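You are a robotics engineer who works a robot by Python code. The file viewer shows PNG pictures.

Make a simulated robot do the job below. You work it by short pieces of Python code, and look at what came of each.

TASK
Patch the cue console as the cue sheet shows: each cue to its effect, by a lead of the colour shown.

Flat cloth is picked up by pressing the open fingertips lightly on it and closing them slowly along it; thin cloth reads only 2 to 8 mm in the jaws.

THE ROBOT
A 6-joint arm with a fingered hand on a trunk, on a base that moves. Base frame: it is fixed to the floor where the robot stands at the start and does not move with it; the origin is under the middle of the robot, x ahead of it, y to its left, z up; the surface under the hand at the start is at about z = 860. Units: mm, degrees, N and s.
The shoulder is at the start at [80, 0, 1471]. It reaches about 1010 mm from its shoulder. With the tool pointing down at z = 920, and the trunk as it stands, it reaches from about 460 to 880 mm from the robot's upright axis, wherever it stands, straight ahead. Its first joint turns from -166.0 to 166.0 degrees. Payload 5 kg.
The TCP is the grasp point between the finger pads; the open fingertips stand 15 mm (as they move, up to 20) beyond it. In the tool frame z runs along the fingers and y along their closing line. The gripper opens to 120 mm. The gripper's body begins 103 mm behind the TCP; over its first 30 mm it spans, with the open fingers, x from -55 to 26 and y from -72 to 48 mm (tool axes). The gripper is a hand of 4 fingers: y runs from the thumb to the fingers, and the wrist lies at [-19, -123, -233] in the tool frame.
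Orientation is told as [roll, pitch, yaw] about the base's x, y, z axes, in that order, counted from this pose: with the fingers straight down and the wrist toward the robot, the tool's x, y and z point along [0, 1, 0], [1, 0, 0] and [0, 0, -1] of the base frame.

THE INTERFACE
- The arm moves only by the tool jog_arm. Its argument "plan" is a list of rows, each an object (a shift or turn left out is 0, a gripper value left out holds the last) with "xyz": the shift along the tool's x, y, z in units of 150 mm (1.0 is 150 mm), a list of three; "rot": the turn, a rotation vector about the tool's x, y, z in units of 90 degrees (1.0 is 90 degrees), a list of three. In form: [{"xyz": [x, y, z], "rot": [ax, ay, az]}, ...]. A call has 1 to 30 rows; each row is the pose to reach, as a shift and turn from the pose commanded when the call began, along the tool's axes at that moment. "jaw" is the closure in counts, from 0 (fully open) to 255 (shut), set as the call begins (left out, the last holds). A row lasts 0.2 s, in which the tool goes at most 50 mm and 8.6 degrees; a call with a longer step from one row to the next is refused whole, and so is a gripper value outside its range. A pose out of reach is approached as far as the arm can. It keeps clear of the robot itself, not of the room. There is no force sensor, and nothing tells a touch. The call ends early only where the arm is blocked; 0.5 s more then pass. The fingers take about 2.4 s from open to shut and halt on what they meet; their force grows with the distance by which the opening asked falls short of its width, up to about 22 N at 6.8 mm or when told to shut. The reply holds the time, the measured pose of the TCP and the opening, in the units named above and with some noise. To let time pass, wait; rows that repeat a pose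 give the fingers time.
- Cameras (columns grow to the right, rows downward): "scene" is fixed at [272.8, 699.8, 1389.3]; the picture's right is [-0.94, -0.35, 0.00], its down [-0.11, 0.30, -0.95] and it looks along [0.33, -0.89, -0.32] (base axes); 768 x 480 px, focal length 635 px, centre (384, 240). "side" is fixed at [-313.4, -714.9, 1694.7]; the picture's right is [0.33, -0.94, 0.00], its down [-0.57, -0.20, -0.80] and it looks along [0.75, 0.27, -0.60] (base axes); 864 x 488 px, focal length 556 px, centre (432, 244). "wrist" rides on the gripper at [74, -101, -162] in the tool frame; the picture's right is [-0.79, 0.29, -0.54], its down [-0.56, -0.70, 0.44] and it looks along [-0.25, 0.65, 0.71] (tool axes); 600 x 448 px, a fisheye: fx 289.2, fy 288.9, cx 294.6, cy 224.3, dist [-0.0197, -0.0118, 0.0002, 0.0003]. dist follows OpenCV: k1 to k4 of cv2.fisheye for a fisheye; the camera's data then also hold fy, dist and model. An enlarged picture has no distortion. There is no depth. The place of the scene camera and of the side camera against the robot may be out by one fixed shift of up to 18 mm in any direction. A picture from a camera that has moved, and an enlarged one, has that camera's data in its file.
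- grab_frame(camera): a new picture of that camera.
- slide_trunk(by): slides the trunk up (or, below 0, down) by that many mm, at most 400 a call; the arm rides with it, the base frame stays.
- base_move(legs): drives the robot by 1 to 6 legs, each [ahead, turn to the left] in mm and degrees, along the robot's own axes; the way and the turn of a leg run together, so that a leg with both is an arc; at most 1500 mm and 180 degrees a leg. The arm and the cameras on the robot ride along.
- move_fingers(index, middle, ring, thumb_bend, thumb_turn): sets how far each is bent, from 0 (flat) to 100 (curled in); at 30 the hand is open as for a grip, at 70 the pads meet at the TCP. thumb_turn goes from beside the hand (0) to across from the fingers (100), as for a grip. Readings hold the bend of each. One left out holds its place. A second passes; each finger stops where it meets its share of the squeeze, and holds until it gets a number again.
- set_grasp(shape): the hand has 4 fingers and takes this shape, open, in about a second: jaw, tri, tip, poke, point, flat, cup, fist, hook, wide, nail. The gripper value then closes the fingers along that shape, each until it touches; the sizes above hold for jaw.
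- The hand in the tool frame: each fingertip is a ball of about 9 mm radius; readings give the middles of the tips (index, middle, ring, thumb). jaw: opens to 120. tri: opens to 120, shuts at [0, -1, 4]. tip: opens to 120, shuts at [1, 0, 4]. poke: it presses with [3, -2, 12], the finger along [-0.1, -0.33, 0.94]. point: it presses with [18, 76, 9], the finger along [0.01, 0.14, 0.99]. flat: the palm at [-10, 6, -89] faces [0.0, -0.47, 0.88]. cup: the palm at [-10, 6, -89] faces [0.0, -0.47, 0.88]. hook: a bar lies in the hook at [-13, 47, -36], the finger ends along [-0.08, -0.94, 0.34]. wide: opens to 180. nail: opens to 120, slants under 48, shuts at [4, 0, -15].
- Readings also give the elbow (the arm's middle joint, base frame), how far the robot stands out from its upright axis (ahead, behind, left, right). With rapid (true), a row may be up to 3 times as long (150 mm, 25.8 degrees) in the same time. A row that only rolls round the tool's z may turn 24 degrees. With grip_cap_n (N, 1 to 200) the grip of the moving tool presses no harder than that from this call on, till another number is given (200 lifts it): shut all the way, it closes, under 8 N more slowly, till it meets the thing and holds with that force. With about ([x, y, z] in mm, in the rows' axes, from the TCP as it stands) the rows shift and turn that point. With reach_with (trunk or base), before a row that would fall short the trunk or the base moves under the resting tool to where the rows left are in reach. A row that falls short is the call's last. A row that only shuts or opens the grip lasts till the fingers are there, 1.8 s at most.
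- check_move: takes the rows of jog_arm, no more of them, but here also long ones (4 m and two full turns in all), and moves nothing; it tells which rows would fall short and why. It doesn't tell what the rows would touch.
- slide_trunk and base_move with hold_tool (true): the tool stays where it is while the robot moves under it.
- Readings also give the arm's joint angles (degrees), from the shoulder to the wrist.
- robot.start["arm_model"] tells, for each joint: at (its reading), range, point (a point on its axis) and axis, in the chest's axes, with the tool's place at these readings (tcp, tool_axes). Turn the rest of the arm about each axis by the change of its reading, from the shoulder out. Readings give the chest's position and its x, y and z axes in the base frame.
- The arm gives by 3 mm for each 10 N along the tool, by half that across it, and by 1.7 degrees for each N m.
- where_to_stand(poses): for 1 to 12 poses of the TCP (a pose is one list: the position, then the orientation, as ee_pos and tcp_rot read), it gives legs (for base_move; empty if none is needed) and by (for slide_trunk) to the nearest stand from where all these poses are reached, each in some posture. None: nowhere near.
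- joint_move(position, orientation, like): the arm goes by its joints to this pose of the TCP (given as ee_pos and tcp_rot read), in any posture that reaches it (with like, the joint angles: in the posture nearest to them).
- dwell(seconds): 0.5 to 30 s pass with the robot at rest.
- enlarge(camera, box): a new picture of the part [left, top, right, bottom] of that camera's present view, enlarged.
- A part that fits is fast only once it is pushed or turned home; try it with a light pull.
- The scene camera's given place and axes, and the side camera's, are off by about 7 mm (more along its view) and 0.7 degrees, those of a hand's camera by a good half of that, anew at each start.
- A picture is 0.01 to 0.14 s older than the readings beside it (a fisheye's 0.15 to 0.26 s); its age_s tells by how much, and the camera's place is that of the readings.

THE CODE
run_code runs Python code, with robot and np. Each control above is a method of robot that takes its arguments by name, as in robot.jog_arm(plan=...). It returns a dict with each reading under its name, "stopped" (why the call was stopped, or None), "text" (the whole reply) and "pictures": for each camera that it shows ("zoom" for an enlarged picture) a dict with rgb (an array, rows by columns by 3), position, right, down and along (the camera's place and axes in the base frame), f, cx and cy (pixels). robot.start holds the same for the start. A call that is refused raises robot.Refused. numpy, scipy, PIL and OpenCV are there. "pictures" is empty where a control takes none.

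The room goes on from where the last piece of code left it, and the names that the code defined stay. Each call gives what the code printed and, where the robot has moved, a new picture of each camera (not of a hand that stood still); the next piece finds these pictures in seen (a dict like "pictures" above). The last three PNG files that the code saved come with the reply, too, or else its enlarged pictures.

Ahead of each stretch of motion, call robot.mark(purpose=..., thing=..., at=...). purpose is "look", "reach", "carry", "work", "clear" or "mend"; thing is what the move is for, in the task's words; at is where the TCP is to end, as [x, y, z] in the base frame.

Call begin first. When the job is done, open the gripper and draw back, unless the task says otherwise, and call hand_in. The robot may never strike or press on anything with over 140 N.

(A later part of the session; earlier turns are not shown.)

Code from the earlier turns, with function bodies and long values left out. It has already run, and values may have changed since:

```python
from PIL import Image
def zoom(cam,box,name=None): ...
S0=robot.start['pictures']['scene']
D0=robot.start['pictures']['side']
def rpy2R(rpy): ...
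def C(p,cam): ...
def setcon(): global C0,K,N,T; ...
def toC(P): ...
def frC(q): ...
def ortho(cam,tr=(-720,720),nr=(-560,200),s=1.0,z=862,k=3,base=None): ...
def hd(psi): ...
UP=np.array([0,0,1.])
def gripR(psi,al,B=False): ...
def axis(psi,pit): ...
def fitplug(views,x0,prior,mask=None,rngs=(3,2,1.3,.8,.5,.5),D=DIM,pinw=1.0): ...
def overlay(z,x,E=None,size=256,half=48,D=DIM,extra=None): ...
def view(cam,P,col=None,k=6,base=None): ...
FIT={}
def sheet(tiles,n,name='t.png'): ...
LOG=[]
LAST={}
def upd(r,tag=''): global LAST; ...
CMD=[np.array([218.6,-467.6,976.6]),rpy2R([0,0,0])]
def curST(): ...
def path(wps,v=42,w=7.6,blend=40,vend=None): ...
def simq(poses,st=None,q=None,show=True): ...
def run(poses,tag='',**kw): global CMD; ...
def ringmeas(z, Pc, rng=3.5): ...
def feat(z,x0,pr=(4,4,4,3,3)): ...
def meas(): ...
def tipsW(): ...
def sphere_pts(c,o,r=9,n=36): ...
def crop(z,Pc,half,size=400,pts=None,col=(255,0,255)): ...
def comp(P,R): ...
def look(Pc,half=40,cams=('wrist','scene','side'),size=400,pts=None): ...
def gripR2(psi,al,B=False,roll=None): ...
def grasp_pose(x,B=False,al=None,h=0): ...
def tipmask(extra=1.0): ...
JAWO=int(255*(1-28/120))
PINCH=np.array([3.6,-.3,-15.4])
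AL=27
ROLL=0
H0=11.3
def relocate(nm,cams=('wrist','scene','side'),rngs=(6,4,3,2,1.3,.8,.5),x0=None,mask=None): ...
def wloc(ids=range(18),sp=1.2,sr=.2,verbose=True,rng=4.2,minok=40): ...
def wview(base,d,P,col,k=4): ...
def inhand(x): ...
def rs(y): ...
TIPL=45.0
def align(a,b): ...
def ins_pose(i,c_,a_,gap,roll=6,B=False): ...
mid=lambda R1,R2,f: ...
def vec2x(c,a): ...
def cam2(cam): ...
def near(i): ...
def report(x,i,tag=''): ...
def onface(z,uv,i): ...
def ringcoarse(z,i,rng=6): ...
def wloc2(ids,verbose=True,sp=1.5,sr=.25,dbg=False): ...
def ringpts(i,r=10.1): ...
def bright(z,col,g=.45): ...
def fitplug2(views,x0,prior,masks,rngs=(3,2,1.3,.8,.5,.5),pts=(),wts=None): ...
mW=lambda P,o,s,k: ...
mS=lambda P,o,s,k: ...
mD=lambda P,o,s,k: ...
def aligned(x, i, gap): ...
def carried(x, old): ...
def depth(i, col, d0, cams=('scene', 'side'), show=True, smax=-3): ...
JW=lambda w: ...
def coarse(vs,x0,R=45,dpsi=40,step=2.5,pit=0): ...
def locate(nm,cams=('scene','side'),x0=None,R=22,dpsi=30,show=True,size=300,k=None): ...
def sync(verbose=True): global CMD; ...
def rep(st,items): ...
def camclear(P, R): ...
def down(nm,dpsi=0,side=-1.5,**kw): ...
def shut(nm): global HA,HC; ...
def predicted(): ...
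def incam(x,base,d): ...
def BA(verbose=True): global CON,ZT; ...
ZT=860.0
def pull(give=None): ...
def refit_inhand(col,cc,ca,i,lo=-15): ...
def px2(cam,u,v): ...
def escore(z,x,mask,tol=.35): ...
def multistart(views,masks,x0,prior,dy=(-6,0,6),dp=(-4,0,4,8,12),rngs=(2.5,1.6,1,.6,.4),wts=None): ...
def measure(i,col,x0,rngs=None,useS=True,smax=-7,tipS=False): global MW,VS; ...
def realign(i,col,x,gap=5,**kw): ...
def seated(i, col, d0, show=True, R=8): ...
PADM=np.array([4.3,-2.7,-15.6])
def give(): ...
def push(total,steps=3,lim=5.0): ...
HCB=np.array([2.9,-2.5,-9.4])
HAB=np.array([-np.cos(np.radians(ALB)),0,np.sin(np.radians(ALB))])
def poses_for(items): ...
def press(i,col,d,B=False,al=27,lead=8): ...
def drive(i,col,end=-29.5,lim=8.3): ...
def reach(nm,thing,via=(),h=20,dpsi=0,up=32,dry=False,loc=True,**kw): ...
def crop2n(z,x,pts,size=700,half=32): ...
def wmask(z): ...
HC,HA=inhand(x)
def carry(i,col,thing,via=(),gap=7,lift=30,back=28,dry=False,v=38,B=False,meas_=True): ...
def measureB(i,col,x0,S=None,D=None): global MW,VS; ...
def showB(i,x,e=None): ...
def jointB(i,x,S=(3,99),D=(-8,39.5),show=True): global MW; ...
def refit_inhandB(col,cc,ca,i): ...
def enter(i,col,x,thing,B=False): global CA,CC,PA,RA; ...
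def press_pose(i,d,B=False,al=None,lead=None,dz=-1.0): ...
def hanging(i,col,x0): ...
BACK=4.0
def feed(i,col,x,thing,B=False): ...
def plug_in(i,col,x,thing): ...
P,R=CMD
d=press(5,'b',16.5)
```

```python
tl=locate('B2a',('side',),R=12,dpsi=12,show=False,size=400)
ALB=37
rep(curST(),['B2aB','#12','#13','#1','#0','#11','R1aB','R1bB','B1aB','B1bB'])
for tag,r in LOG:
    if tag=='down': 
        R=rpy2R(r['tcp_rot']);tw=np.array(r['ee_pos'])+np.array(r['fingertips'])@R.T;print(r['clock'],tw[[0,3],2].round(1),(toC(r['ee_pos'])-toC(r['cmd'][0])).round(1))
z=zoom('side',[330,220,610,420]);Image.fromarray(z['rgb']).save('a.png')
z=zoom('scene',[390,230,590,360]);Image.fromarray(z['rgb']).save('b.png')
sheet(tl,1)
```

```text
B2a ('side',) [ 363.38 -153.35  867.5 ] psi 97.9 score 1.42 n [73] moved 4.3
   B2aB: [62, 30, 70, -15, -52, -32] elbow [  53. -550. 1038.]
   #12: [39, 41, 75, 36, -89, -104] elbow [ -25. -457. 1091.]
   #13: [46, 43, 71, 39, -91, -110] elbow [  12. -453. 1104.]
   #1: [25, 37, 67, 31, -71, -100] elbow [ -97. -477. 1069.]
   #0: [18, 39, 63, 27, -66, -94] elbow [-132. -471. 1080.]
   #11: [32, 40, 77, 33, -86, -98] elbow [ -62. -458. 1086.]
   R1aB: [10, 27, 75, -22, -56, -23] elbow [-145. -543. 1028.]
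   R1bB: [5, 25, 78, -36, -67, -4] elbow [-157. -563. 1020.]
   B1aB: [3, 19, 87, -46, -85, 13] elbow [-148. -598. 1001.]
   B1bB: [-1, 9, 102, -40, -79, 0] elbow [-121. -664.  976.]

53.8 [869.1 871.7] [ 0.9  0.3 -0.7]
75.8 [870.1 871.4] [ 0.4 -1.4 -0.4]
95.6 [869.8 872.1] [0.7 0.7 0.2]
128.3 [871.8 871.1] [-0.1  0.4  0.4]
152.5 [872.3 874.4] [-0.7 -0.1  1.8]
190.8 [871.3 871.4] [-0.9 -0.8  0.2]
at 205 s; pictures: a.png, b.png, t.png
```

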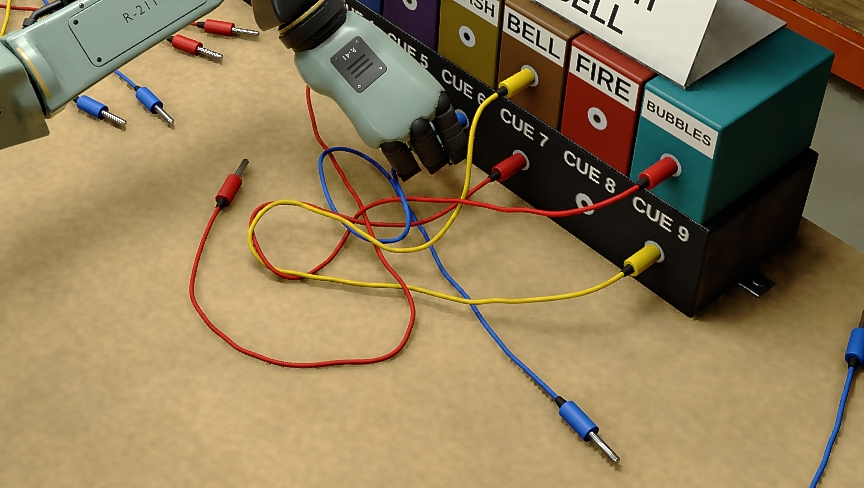

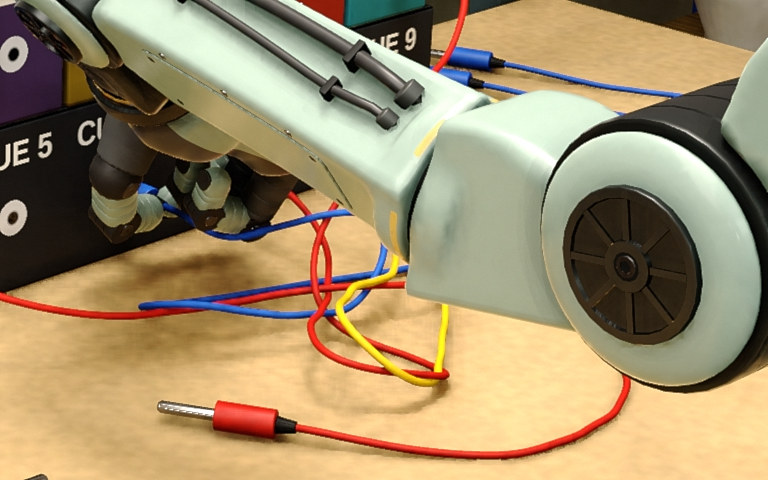

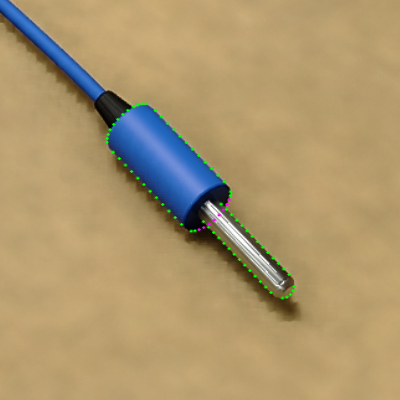

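```python
ALB=35;BACKB=6.3;print(ROLL)
def grasp_pose(x,B=False,al=None,h=0,roll=None):
    R=gripR2(x[3],al or (ALB if B else AL),B,roll);c=x[:3]-(BACKB if B else BACK)*hd(x[3]);c[2]=ZT+H0+h
    return c-R@PINCH,R
def enter(i,col,x,thing,B=False,d1=17.3):
    global PA,RA,CC,CA
    robot.mark(purpose='work',thing=thing,at=(K[i]-36*N).round().tolist())
    CC,CA=incam(x,MW[0],MW[1]);a=axis(*x[3:]);gap=-((x[:3]+TIPL*a-K[i])@N)
    PA,RA=aligned(x,i,0);P0,R0_=CMD;Pg=PA-N*gap
    g1=min(4,gap);big=np.linalg.norm(Pg-P0)>2.5
    ps=([(P0+(Pg-P0)*.55+N*(gap-g1)*.3,mid(R0_,RA,.55))] if big else [])+[(PA-N*(g1+(gap-g1)*.4),RA)]+[(PA+N*d,RA) for d in(-g1*.8,-1,1.5,5,8.5,11)]
    r=run(ps,'enter');f=refit_inhandB if B else refit_inhand
    slip,ang,t=f(col,CC,CA,i)
    if slip<-3.5 or ang>6 or give()>2.5: print('NOT IN?');return 11+slip-.7,ang,t
    run([(PA+N*d,RA) for d in(13,15.5,d1)],'feed',jaw=255,grip_cap_n=9)
    slip,ang,t=f(col,CC,CA,i)
    return d1+slip-.7,ang,t
def press_pose(i,d,B=False,al=None,lead=None,dz=-1.0):
    R=gripR2(4,41,True,3) if B else gripR(8,27)
    return K[i]+N*(d-TIPL-26)+UP*dz-R@PADM,R
def behind(i,col,d,B=False):
    P,R=CMD;P2,R2=press_pose(i,d,B)
    pad0=P+R@PADM;pad2=P2+R2@PADM;ps=[]
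    for f,g in((.04,0),(.18,.1),(.5,.45),(.85,.85),(1,1)):
        Rm=mid(R,R2,g);pad=pad0+N*((pad2-pad0)@N)*f+((pad2-pad0)-N*((pad2-pad0)@N))*g;ps.append((pad-Rm@PADM,Rm))
    run(ps,'behind',jaw=JW(17 if B else 15))
    run([tuple(CMD)],'close',jaw=255,grip_cap_n=4)
def shutB(nm):
    global HC,HA
    run([tuple(CMD)],'close',jaw=255,grip_cap_n=6)
    b=robot.grab_frame(camera='wrist')['pictures']['wrist'];col=nm[0].lower();zw=bright(view('wrist',FIT[nm][:3]+8*hd(FIT[nm][3]),col,k=5,base=b),col,.7)
    best=None;m=wmask(zw)
    for dl in(-2,0,2):
        for dp in(-4,0,4):
            x0=FIT[nm].copy();x0[:3]+=dl*np.cross(hd(x0[3]),UP);x0[3]+=dp
            x,E=fitplug2([zw],x0,(4,4,.02,6,.3),[m],rngs=(2.5,2,1.3,.8,.5));s=escore(zw,x,m,.25)
            if best is None or s>best[0]: best=(s,x,E)
    s,x,E=best;HC,HA=inhand(x);print('in hand',HC,HA,'score',s,'moved',toC(x[:3])-toC(FIT[nm][:3]),x[3]-FIT[nm][3]);FIT[nm]=x
    return overlay(zw,x,E[0],400,36)
Rg=grasp_pose(FIT['B2a'],B=True)[1];R=CMD[1]
via=[(frC([72,-125,965]),mid(R,Rg,.1)),(frC([220,-195,1000]),mid(R,Rg,.62))]
ps=reach('B2a','x',via=via,B=True,dry=True)
print(HCB,HAB)
```

```text
0
rows 20 maxerr 0.0 qmin [ 31.  22.  62. -41. -95. -34.] qmax [ 62.  37. 107. -12. -53. 107.] maxstep 11 elbow [ -18. -568. 1010.]
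cam 12.6 31.2
[ 2.9 -2.5 -9.4] [-0.82  0.    0.57]
at 205 s; pictures: none, as the robot has not moved
```

```python
pull()
thing='second plug of the blue lead for RAIN'
reach('B2a',thing,via=via,B=True,loc=False)
print(depth(5,'b',29,cams=('scene',),show=False)[0])
b=robot.grab_frame(camera='wrist')['pictures']['wrist']
def locB(nm):
    b=robot.grab_frame(camera='wrist')['pictures']['wrist'];col=nm[0].lower();zw=view('wrist',FIT[nm][:3]+10*hd(FIT[nm][3]),col,k=3.2,base=b)
    return zw
zw=locB('B2a')
tl=[overlay(zw,FIT['B2a'],None,450,50)]+look(FIT['B2a'][:3],60,cams=('scene','side'),size=450)
sheet(tl,3)
```

```text
t=205.8 stop=None C=[ 78.5 -35.7 888. ] w=1.0 q=[31.0, 35.1, 0.0, 65.6, -40.5, -81.5, 105.3] chest=[0.6, -0.2, 1373.3] err(C)=[0.1 1.6 1. ] rot=[ 0.04 -0.2  -0.08]
   tips [[5.0, 9.0, -14.3], [-10.5, -4.2, -66.1], [-33.8, -6.1, -75.2], [2.7, -12.9, -15.6]] bend [75.0, 99.0, 100.0, 49.0, 100.0]
rows 20 maxerr 0.0 qmin [ 31.  22.  66. -41. -95. -34.] qmax [ 62.  35. 108. -12. -53. 105.] maxstep 11 elbow [ -18. -568. 1010.]
cam 23.2 41.8
t=210.6 stop=None C=[ 368.6 -154.1  880.3] w=28.5 q=[62.2, 29.9, 0.0, 73.9, -11.7, -56.2, -33.9] chest=[0.1, 0.0, 1373.3] err(C)=[-0.3 -0.3 -0.4] rot=[ 0.03  0.3  -0.14]
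   tips [[3.7, 24.0, -15.3], [-11.1, -3.5, -56.2], [-32.8, -8.6, -64.4], [3.3, -24.0, -16.5]] bend [71.0, 93.0, 95.0, 48.0, 100.0]
scene depth 29.5 tilt [ 0.03 -0.12] n 19 43
{'scene': np.float64(29.54675974213622)}
at 211 s; pictures: scene, wrist, side, t.png
```

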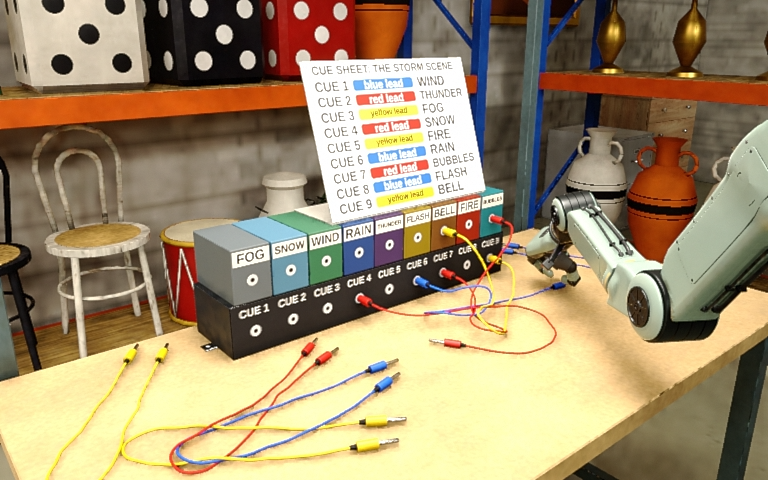

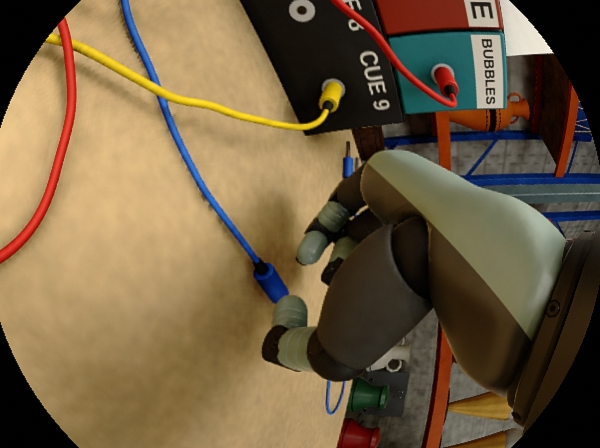

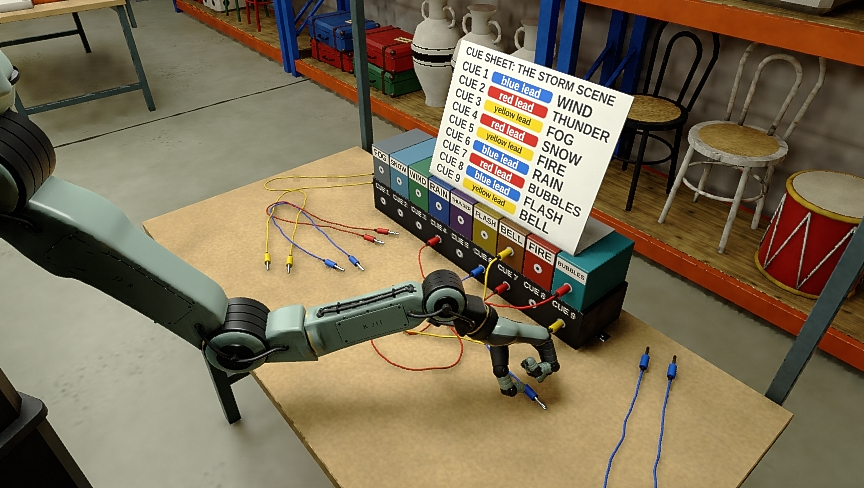

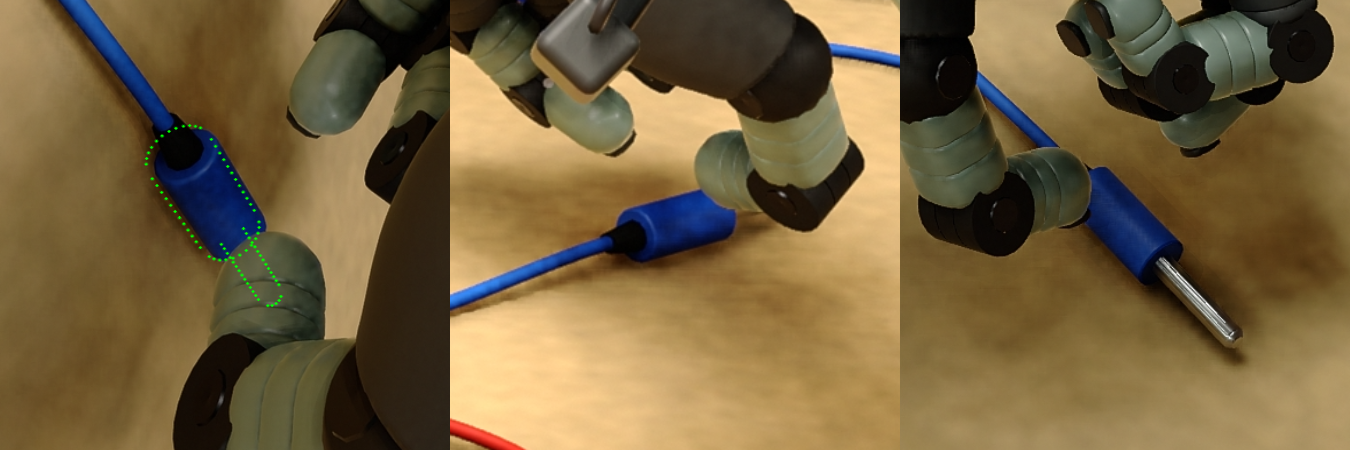

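```python
x0=FIT['B2a'].copy()
t1=locate('B2a',('wrist',),R=5,dpsi=3,show=False,size=400,k=3.2);xw=FIT['B2a'].copy()
FIT['B2a']=x0.copy()
t2=locate('B2a',('scene','side'),R=5,dpsi=3,show=False,size=400);xf=FIT['B2a'].copy()
sheet(t1+t2,3)
```

```text
B2a ('wrist',) [ 366.45 -152.15  867.5 ] psi 97.4 score 1.44 n [31] moved 3.3
B2a ('scene', 'side') [ 363.55 -153.75  867.86] psi 97.5 score 1.30 n [42, 59] moved 0.4
at 211 s; pictures: t.png
```

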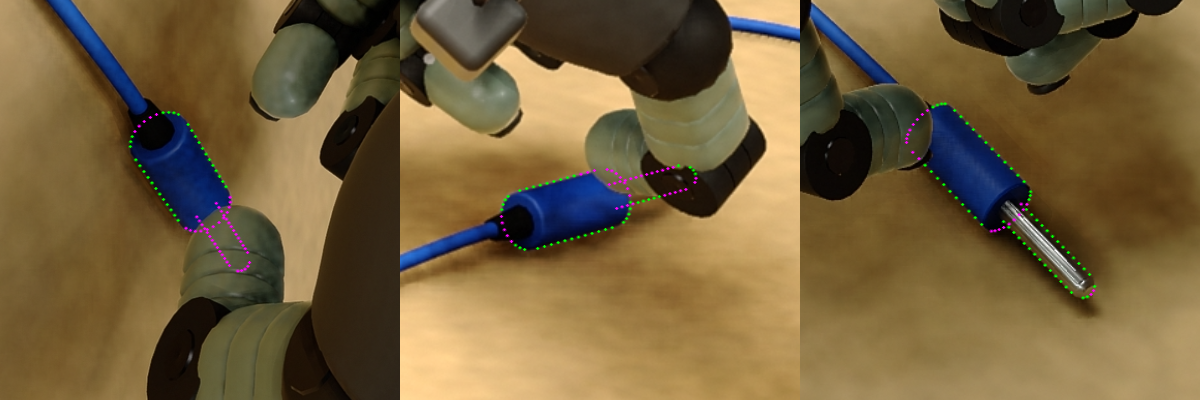

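```python
FIT['B2a']=(.55*xw+.45*xf);FIT['B2a'][2]=867.5
h=down('B2a',B=True);print(h)
if h<875.6:
    t=shutB('B2a');sheet([t]+look(FIT['B2a'][:3],45,cams=('scene','side')),3)
else: sheet(look(FIT['B2a'][:3],70),3)
```

```text
rows 4 maxerr 0.0 qmin [ 62.  30.  71. -12. -55. -34.] qmax [ 62.  30.  73. -12. -53. -34.] maxstep 1 elbow [  56. -549. 1039.]
t=212.2 stop=None C=[ 371.4 -154.9  861.2] w=28.5 q=[62.4, 29.7, 0.0, 70.9, -12.0, -53.0, -34.0] chest=[0.1, -0.1, 1373.3] err(C)=[ 0.7 -0.9  0.5] rot=[ 0.36 -0.2  -0.19]
   tips [[3.7, 24.0, -15.3], [-11.1, -3.5, -56.2], [-32.8, -8.6, -64.4], [3.3, -24.0, -16.5]] bend [71.0, 93.0, 95.0, 48.0, 100.0]
pads along,lat,z [[-5.4, -22.8, 871.4], [-5.8, 25.1, 872.9]]
872.9479322137033
t=213.9 stop=None C=[ 371.1 -154.4  862.1] w=8.2 q=[62.3, 29.7, 0.0, 71.0, -12.0, -53.0, -34.0] chest=[0.2, 0.1, 1373.3] err(C)=[ 0.5 -0.3  1.4] rot=[ 0.22 -0.2  -0.21]
   tips [[4.8, 12.7, -14.3], [-11.5, -5.0, -60.8], [-33.3, -8.3, -71.3], [2.6, -17.0, -16.8]] bend [74.0, 96.0, 98.0, 48.0, 100.0]
in hand [ 3.22 -1.59 -8.87] [-0.82  0.01  0.58] score 30.37819809947256 moved [-1.88 -2.05 -0.  ] -0.5474922548931573
at 214 s; pictures: scene, wrist, side, t.png
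```

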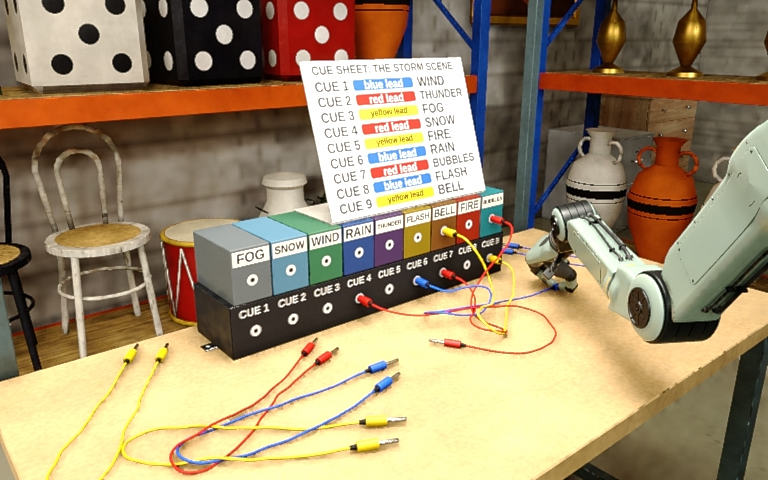

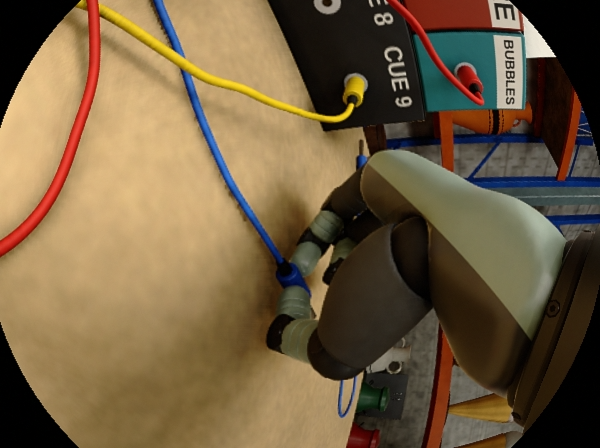

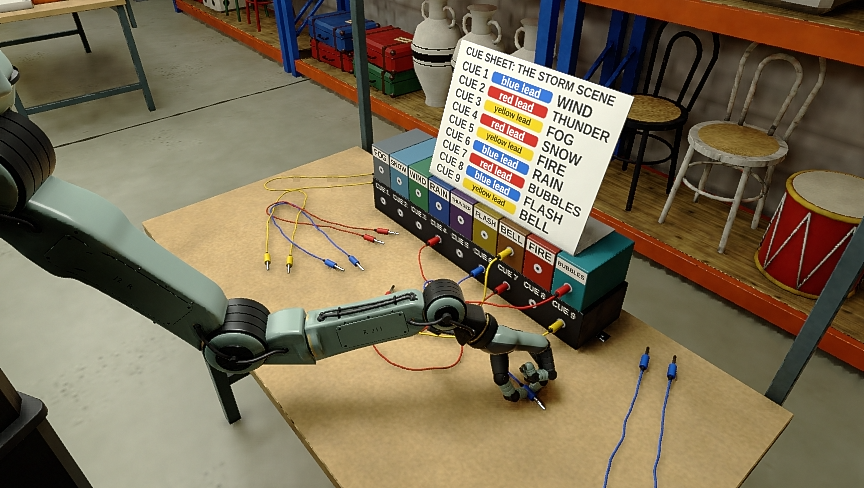

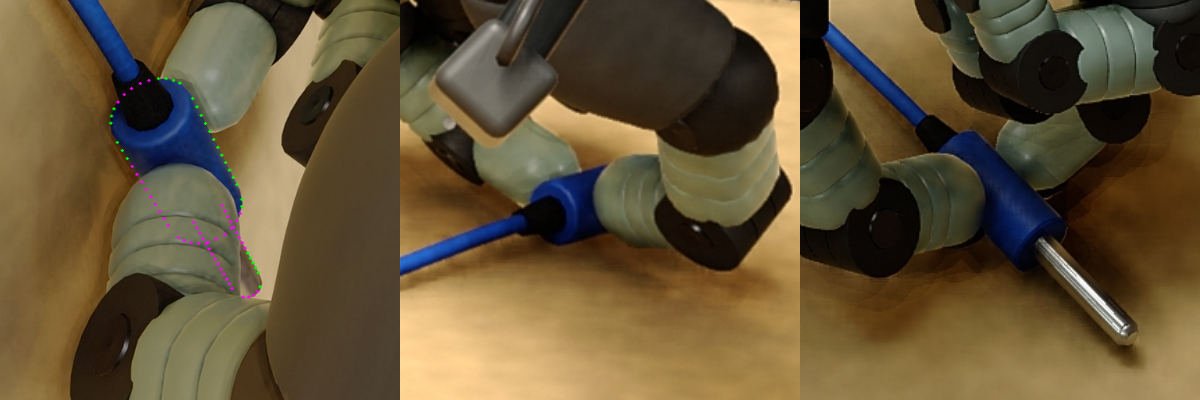

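```python
Pi,Ri=ins_pose(12,HC,HA,7,B=True);R=CMD[1]
via=[(frC([290,-185,965]),mid(R,Ri,.35)),(frC([90,-175,1005]),mid(R,Ri,.8))]
x=carry(12,'b',thing,via=via,B=True,v=36)
```

```text
rows 22 maxerr 0.0 qmin [  39.   22.   71.  -12.  -99. -103.] qmax [ 66.  40. 109.  37. -53. -34.] maxstep 9 elbow [  31. -589. 1011.]
cam 173.1 99
t=218.7 stop=None C=[-77.5 -45.1 994.9] w=0.1 q=[39.1, 37.1, 0.0, 82.9, 36.3, -91.6, -101.7] chest=[-0.5, -0.1, 1372.6] err(C)=[-0.3 -0.8 -0. ] rot=[0.06 0.03 0.09]
   tips [[6.5, 6.2, -14.1], [-10.2, -3.7, -55.8], [-33.0, -7.8, -66.5], [3.1, -11.1, -16.3]] bend [75.0, 93.0, 96.0, 51.0, 100.0]
LOST THE PLUG
at 219 s; pictures: scene, wrist, side
```

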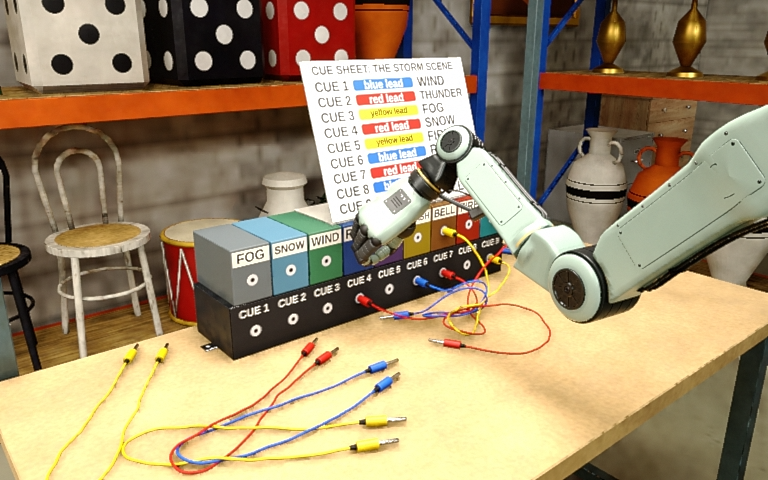

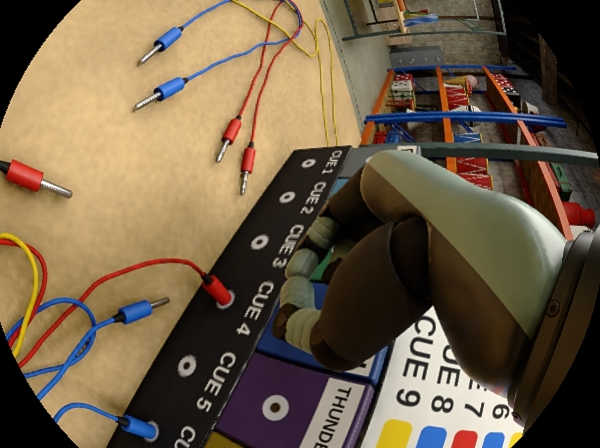

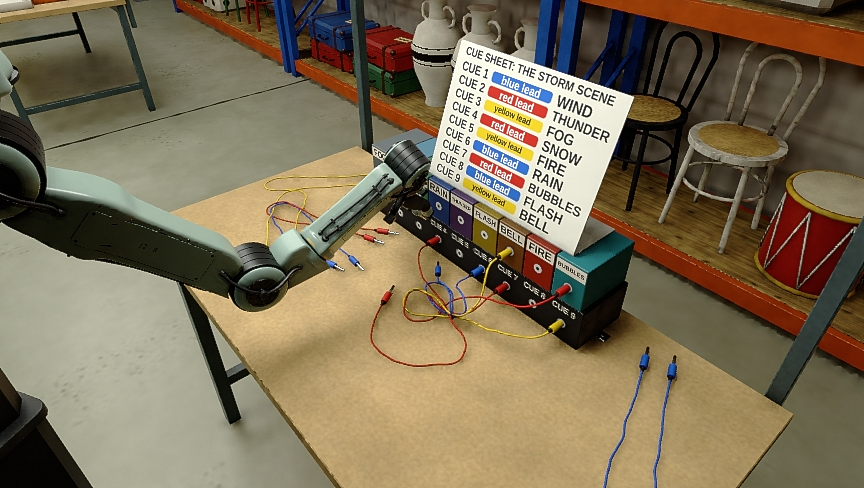

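```python
z=zoom('side',[365,235,545,345]);Image.fromarray(z['rgb']).save('a.png')
z=zoom('scene',[370,255,530,355]);Image.fromarray(z['rgb']).save('b.png')
z=zoom('wrist',[0,200,260,448]);Image.fromarray(z['rgb']).save('c.png')
print(LAST['text'])
```

```text
clock: 219.3
ee_pos: [691.6, -345.6, 994.9]
tcp_rot: [-35.3, 6.0, 59.3]
gripper_width: 0.1
shape: nail
bend: [76.0, 95.0, 98.0, 53.0, 100.0]
fingertips: [[6.0, 5.1, -14.8], [-10.5, -4.6, -60.4], [-32.6, -8.4, -70.1], [2.9, -9.6, -17.2]]
joint angles: [39.1, 37.1, 0.0, 83.0, 36.3, -91.6, -101.7]
elbow: [294.0, -172.9, 1071.5]
trunk travel left (down, up): [-650.0, 190.0]
robot x, y, heading: [-0.0, -1.0, -0.0]
stands out: [732.0, 296.0, 338.0, 433.0]
chest position: [-0.3, -0.3, 1372.6]
chest axes: [[1.0, 0.0, -0.0001], [0.0, 1.0, 0.0001], [0.0001, -0.0001, 1.0]]
at 219 s; pictures: a.png, b.png, c.png
```

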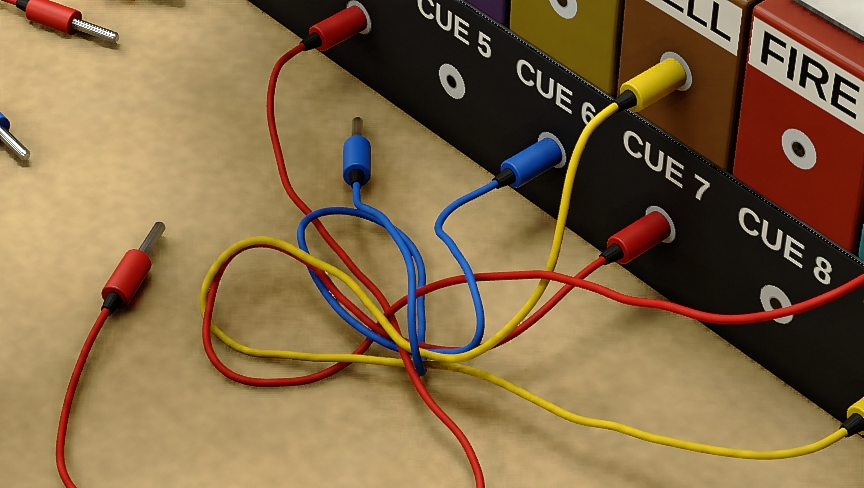

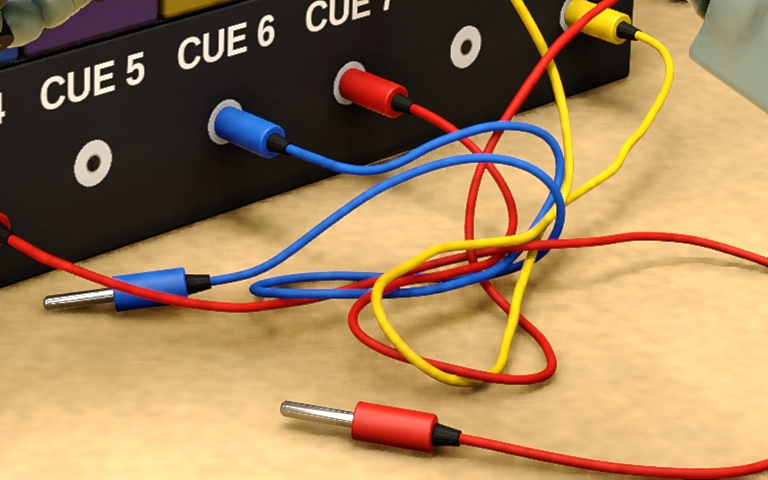

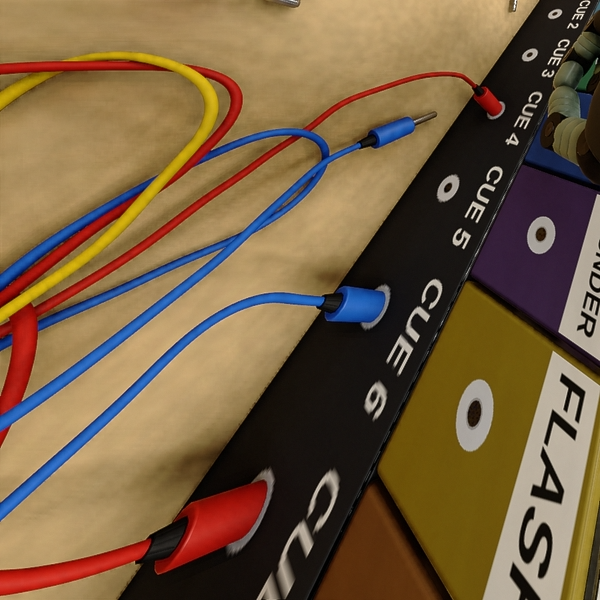

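```python
tl=locate('B2a',('scene','side'),x0=(-5,-62,-55),R=25,dpsi=30,show=False,size=400)
sheet(tl,2)
Image.fromarray(ortho('side',(-200,260),(-330,20),2.5,z=865,k=5)).save('a.png');Image.fromarray(ortho('scene',(-200,260),(-330,20),2.5,z=865,k=5)).save('b.png')
```

```text
B2a ('scene', 'side') [-14.3  -54.57 868.51] psi -48.7 score 0.87 n [43, 52] moved 390.7
at 219 s; pictures: t.png, a.png, b.png
```

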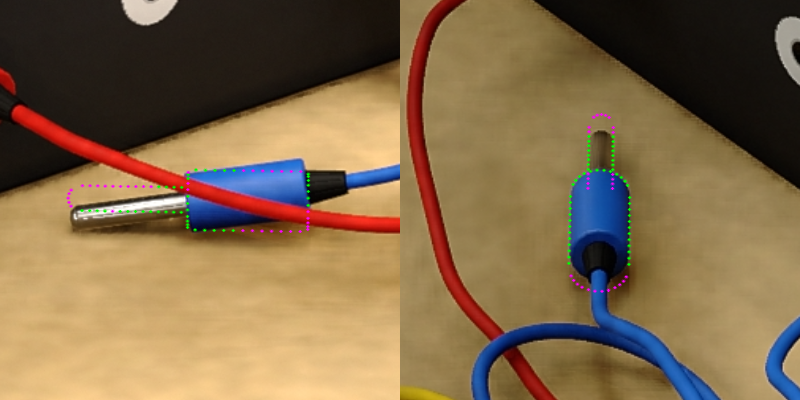

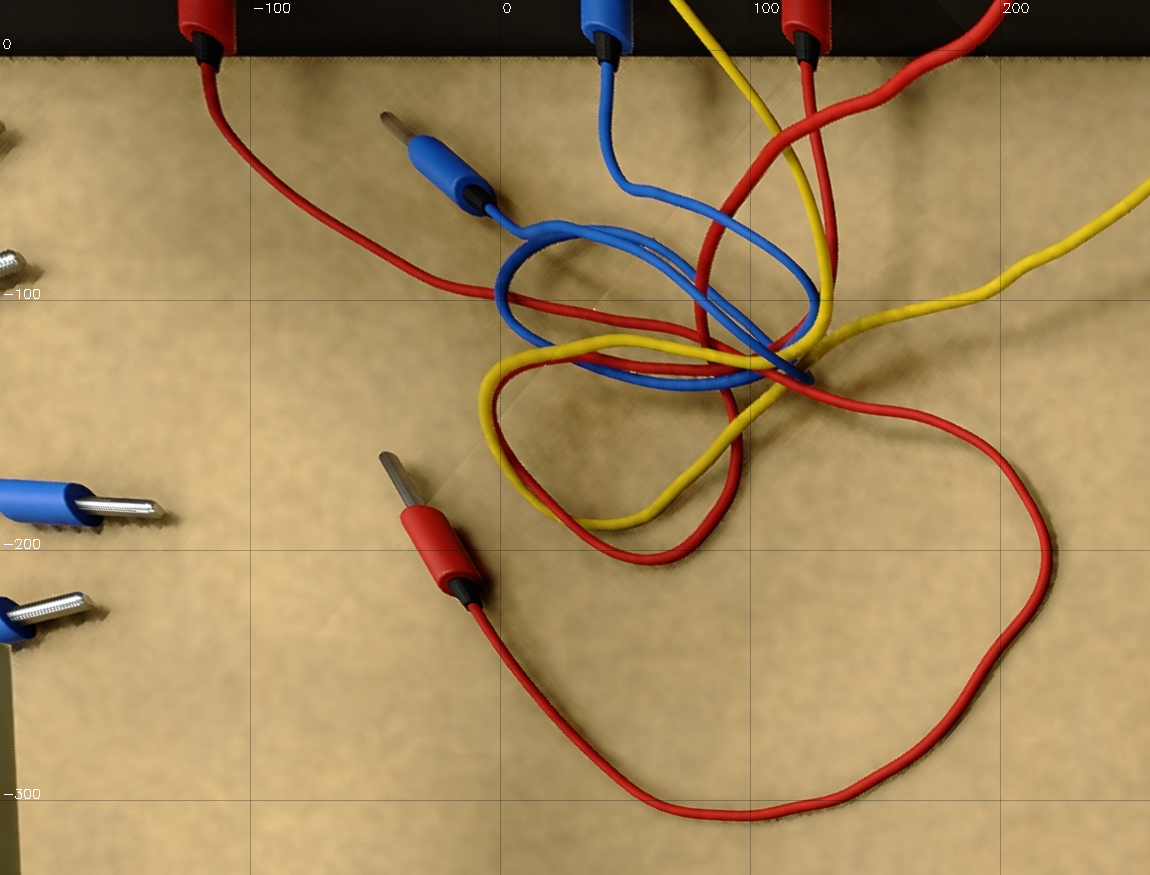

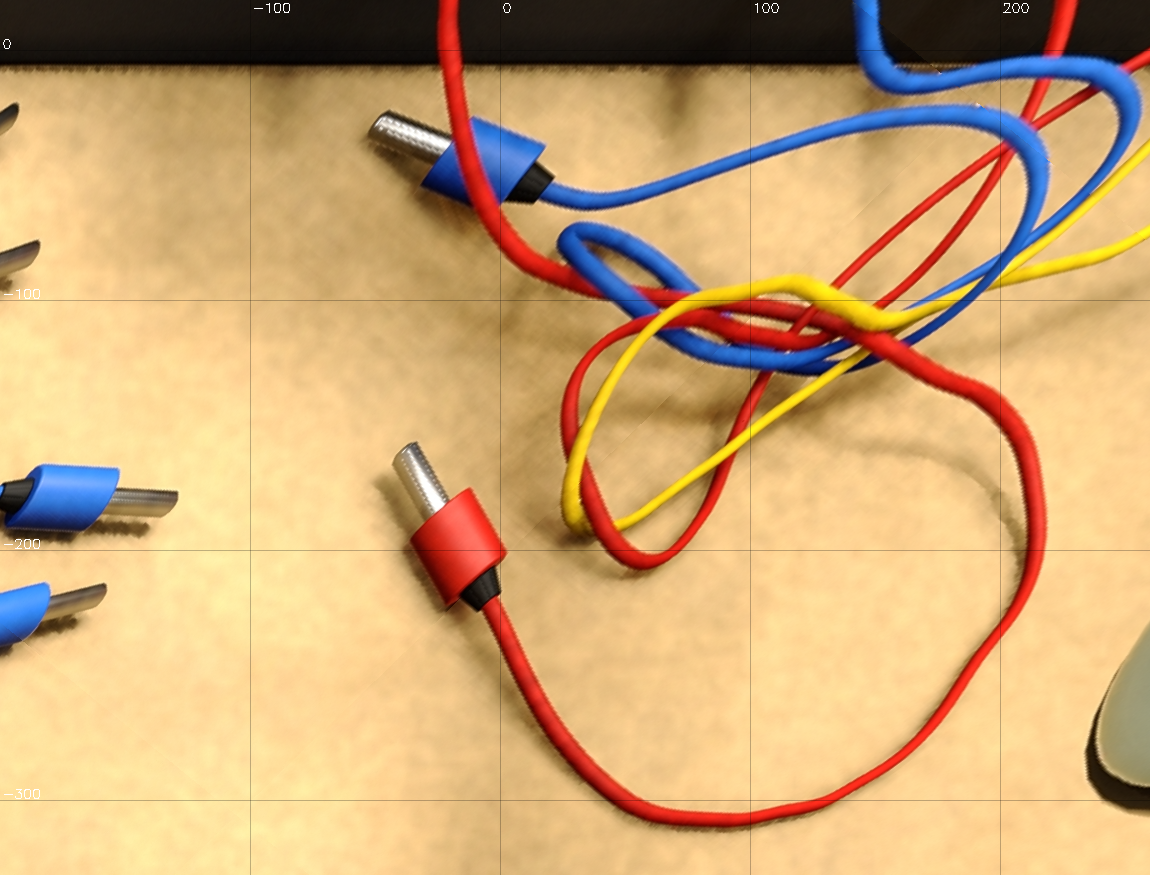

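```python
cS=C(S0,'scene')['position'];cD=C(D0,'side')['position'];print(toC(cS),toC(cD))
def dens(pl,step=3):
    pl=np.array(pl,float);S=np.r_[0,np.cumsum(np.linalg.norm(np.diff(pl,axis=0),axis=1))]
    from scipy.interpolate import CubicSpline
    return CubicSpline(S,pl)(np.arange(0,S[-1],step))
def cord3(pD,pS,o=(-200,20),s=2.5,z=865):
    a,b=dens(pD),dens(pS);f=lambda p:np.c_[o[0]+p[:,0]/s,o[1]-p[:,1]/s,np.full(len(p),z)]
    c1,c2=toC(cD),toC(cS);u=f(a)-c1;v=f(b)-c2;u/=np.linalg.norm(u,axis=1)[:,None];v/=np.linalg.norm(v,axis=1)[:,None]
    n=np.cross(u[:,None],v[None]);nn=np.linalg.norm(n,axis=2);d=np.abs(n@(c2-c1))/nn
    s1=(np.cross((c2-c1)[None,None],v[None])*n).sum(2)/nn**2;X=c1+s1[...,None]*u[:,None]
    cost=d+.3*np.maximum(0,861-X[...,2]);D=np.full(cost.shape,1e9);D[0,0]=0
    for i in range(len(a)):
        for j in range(len(b)):
            if i or j: D[i,j]=cost[i,j]+min(D[i-1,j]+.3 if i else 1e9,D[i,j-1]+.3 if j else 1e9,D[i-1,j-1] if i and j else 1e9)
    i,j=len(a)-1,len(b)-1;out=[]
    while i or j:
        out.append(np.r_[X[i,j],d[i,j]]);k=np.argmin([D[i-1,j]+.3 if i else 1e9,D[i,j-1]+.3 if j else 1e9,D[i-1,j-1] if i and j else 1e9])
        i,j=[(i-1,j),(i,j-1),(i-1,j-1)][k]
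    out=np.array(out[::-1]);from scipy.ndimage import gaussian_filter1d as g;out=g(out,4,axis=0,mode='nearest')
    L=np.r_[0,np.cumsum(np.linalg.norm(np.diff(out[:,:3],axis=0),axis=1))]
    for l in np.arange(0,L[-1],25): print(int(l),out[np.searchsorted(L,l)].round(0))
    print('L',L[-1]);return out,L
bD=[(487,207),(520,233),(555,227),(610,238),(660,262),(700,297),(750,340),(790,368),(810,380),(790,360),(740,310),(690,268),(650,240),(600,230),(550,240),(515,258),(500,295),(510,330),(560,355),(630,378),(690,385),(750,378),(800,345),(815,305),(790,260),(730,218),(680,197),(630,187),(607,150),(606,110)]
bS=[(547,190),(590,202),(650,190),(750,158),(850,127),(940,115),(1010,130),(1040,170),(1030,230),(990,280),(920,330),(850,362),(780,350),(720,312),(680,275),(640,243),(590,231),(566,243),(590,275),(660,330),(720,355),(790,358),(850,338),(940,295),(1030,240),(1100,170),(1132,110),(1100,75),(1030,68),(920,82),(880,68),(866,0)]
cb,Lb_=cord3(bD,bS)
x0=FIT['B2a'].copy();x0[4]=-8;x0[2]=869
vs=[view(c,x0[:3]+8*hd(x0[3]),'b') for c in('scene','side')]
x,E=fitplug(vs,x0,[5,5,3,6,6],rngs=(2.5,2,1.3,.8,.5),mask=tipmask());print(toC(x[:3]),x[3:]);FIT['B2a']=x
sheet([overlay(z,x,e,400,50) for z,e in zip(vs,E)],2)
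```

```text
[-773.97 -922.82 1397.42] [ 754.53 -722.22 1706.26]
0 [  6. -74. 876.   0.]
25 [ 26. -87. 883.   0.]
50 [ 46. -94. 895.   0.]
75 [  64. -105.  909.    0.]
100 [  85. -114.  917.    0.]
125 [ 108. -126.  919.    0.]
150 [ 126. -141.  913.    0.]
175 [ 133. -144.  891.    0.]
200 [ 126. -134.  871.    0.]
225 [ 109. -117.  864.    0.]
250 [  91. -100.  862.    0.]
275 [ 72. -84. 863.   0.]
300 [ 50. -73. 864.   0.]
325 [ 27. -77. 868.   1.]
350 [ 12. -96. 875.   0.]
375 [  17. -120.  881.    0.]
400 [  36. -132.  880.    0.]
425 [  60. -140.  878.    0.]
450 [  85. -143.  878.    0.]
475 [ 109. -138.  875.    1.]
500 [ 131. -131.  881.    0.]
525 [ 150. -129.  897.    0.]
550 [ 150. -119.  917.    0.]
575 [ 129. -107.  922.    0.]
600 [106. -99. 918.   0.]
625 [ 86. -87. 909.   0.]
650 [ 76. -66. 905.   0.]
L 658.4025100974652
[-14.48 -54.36 869.97] [-48.81 -11.26]
at 219 s; pictures: t.png
```

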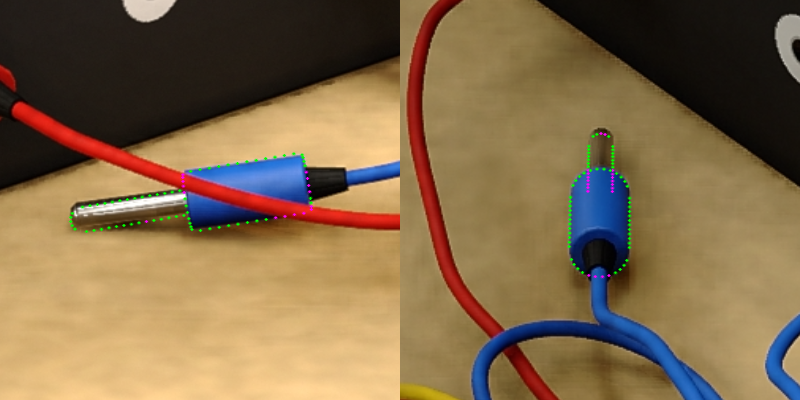

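```python
HS=np.array([[4,23,-15,9],[5,40,-12,10],[7,45,-38,11],[8,38,-78,13],[-12,38,-30,11],[-14,38,-78,13],[-11,12,-33,10],[-33.5,36,-31,11],[-33,10,-40,10],[-36,36,-80,13],[3,-24,-16,9],[2,-48,-6,11],[3,-52,-45,13],[-10,20,-115,30],[-10,-40,-115,30]],float)
PLUGGED=[6,17,8,15,3,5]
def handclear(P,R,skip=()):
    q=toC(P+HS[:,:3]@R.T);r=HS[:,3]
    d1=(np.linalg.norm(np.maximum(0,np.maximum(np.array([-345,0,850])-q,q-np.array([345,150,1058]))),axis=1)-r).min()
    d2=99
    for i in PLUGGED:
        if i in skip: continue
        k=toC(K[i]);d=q-k;d[:,1]=d[:,1]-np.clip(d[:,1],-38,0);d2=min(d2,(np.linalg.norm(d,axis=1)-r-7.5).min())
    return round(d1,1),round(d2,1)
def clearances(ps,skip=()):
    h=np.array([handclear(*p,skip) for p in ps]);c=np.array([camclear(*p) for p in ps])
    print('hand-console %.0f (row %d) hand-plugs %.0f (row %d) cam %.0f / %.0f'%(h[:,0].min(),h[:,0].argmin(),h[:,1].min(),h[:,1].argmin(),c[:,0].min(),c[:,1].min()))
def reach(nm,thing,via=(),h=20,dpsi=0,up=32,dry=False,loc=True,purpose='reach',back=10,skip=(),**kw):
    x=FIT[nm].copy();x[3]+=dpsi;Pg,Rg=grasp_pose(x,h=h,**kw);P,R=CMD
    ps=[(P,R)]+path([(P+UP*up-N*back,R)]+list(via)+[(Pg+UP*25,Rg),(Pg,Rg)],v=42,blend=25)
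    Q,e=simq(ps+[grasp_pose(x,**kw)]);clearances(ps[2:]+[grasp_pose(x,**kw)],skip)
    if dry: return ps
    assert e<2 and Q[:,3].min()>18
    robot.mark(purpose=purpose,thing=thing,at=FIT[nm][:3].round().tolist())
    r=run(ps,'reach',jaw=JAWO);upd(robot.dwell(seconds=0.5))
    if loc: return locate(nm,('wrist',),R=6,dpsi=5,size=400,show=False)
rD=[(208,62),(213,105),(245,155),(310,208),(380,255),(440,287),(500,297),(600,315),(690,330),(750,358),(800,383),(860,408),(930,416),(1000,455),(1045,540),(1030,600),(970,690),(900,760),(800,808),(700,815),(620,780),(540,695),(490,630),(472,605)]
rS=[(448,0),(452,60),(462,130),(490,220),(530,268),(600,292),(700,300),(800,310),(860,335),(920,372),(990,400),(1030,470),(1035,560),(1010,620),(950,700),(900,765),(800,808),(700,820),(620,795),(540,700),(500,625),(490,600)]
cr,Lr=cord3(rD,rS)
Rg=grasp_pose(FIT['B2a'],al=28,roll=2)[1];R=CMD[1]
via=[(frC([-50,-118,965]),mid(R,Rg,.6))]
ps=reach('B2a','x',via=via,up=0,back=30,al=28,roll=2,dry=True)
```

```text
0 [-75. -43. 906.   5.]
25 [-69. -66. 901.   0.]
50 [-52. -82. 892.   0.]
75 [-32. -95. 884.   0.]
100 [ -11. -105.  878.    0.]
125 [  14. -106.  873.    0.]
150 [  39. -111.  873.    0.]
175 [  63. -115.  875.    0.]
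200 [  87. -121.  878.    0.]
225 [ 109. -133.  880.    0.]
250 [ 132. -144.  879.    0.]
275 [ 155. -153.  878.    0.]
300 [ 179. -153.  874.    0.]
325 [ 201. -164.  869.    0.]
350 [ 215. -183.  865.    0.]
375 [ 215. -208.  864.    0.]
400 [ 204. -231.  863.    0.]
425 [ 189. -251.  862.    0.]
450 [ 174. -270.  864.    0.]
475 [ 157. -288.  867.    0.]
500 [ 135. -301.  869.    0.]
525 [ 111. -305.  865.    0.]
550 [  86. -306.  863.    0.]
575 [  63. -300.  862.    0.]
600 [  42. -287.  863.    0.]
625 [  24. -269.  864.    0.]
650 [   9. -249.  865.    0.]
675 [  -5. -228.  867.    0.]
L 678.6719864616196
rows 24 maxerr 0.0 qmin [  38.   18.   82.   -0.  -93. -102.] qmax [ 41.  37. 106.  37. -61.  43.] maxstep 8 elbow [ -40. -590.  996.]
hand-console 15 (row 19) hand-plugs 15 (row 21) cam 122 / 99
at 219 s; pictures: none, as the robot has not moved
```

```python
reach('B2a',thing,via=via,up=0,back=30,al=28,roll=2,purpose='mend',loc=False,h=22)
b=robot.grab_frame(camera='wrist')['pictures']['wrist'];x0=FIT['B2a'].copy()
zw=view('wrist',x0[:3]+8*hd(x0[3]),'b',k=2.6,base=b)
xw,E=fitplug([zw],x0,[4,4,.02,5,.3],rngs=(2.5,2,1.3,.8,.5),mask=tipmask());print(toC(xw[:3]),xw[3:],E[0][2].sum())
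sheet([overlay(zw,xw,E[0],450,50)]+look(x0[:3],70,cams=('scene','side'),size=450),3)
```

```text
rows 24 maxerr 0.0 qmin [  38.   18.   82.   -0.  -93. -102.] qmax [ 41.  37. 106.  37. -61.  43.] maxstep 8 elbow [ -40. -590.  996.]
hand-console 15 (row 19) hand-plugs 15 (row 21) cam 122 / 99
t=225.0 stop=None C=[-13.8 -53.1 878.8] w=28.3 q=[38.3, 22.8, 0.0, 85.0, -0.1, -64.4, 43.1] chest=[-0.3, -0.4, 1372.6] err(C)=[0.9 1.4 0.8] rot=[-0.01  0.    0.02]
   tips [[3.6, 24.5, -14.5], [-10.9, -3.8, -55.4], [-33.6, -7.7, -64.9], [2.3, -24.4, -17.2]] bend [71.0, 93.0, 95.0, 48.0, 100.0]
[-12.64 -54.62 869.97] [-47.82 -11.12] 61
at 226 s; pictures: scene, wrist, side, t.png
```

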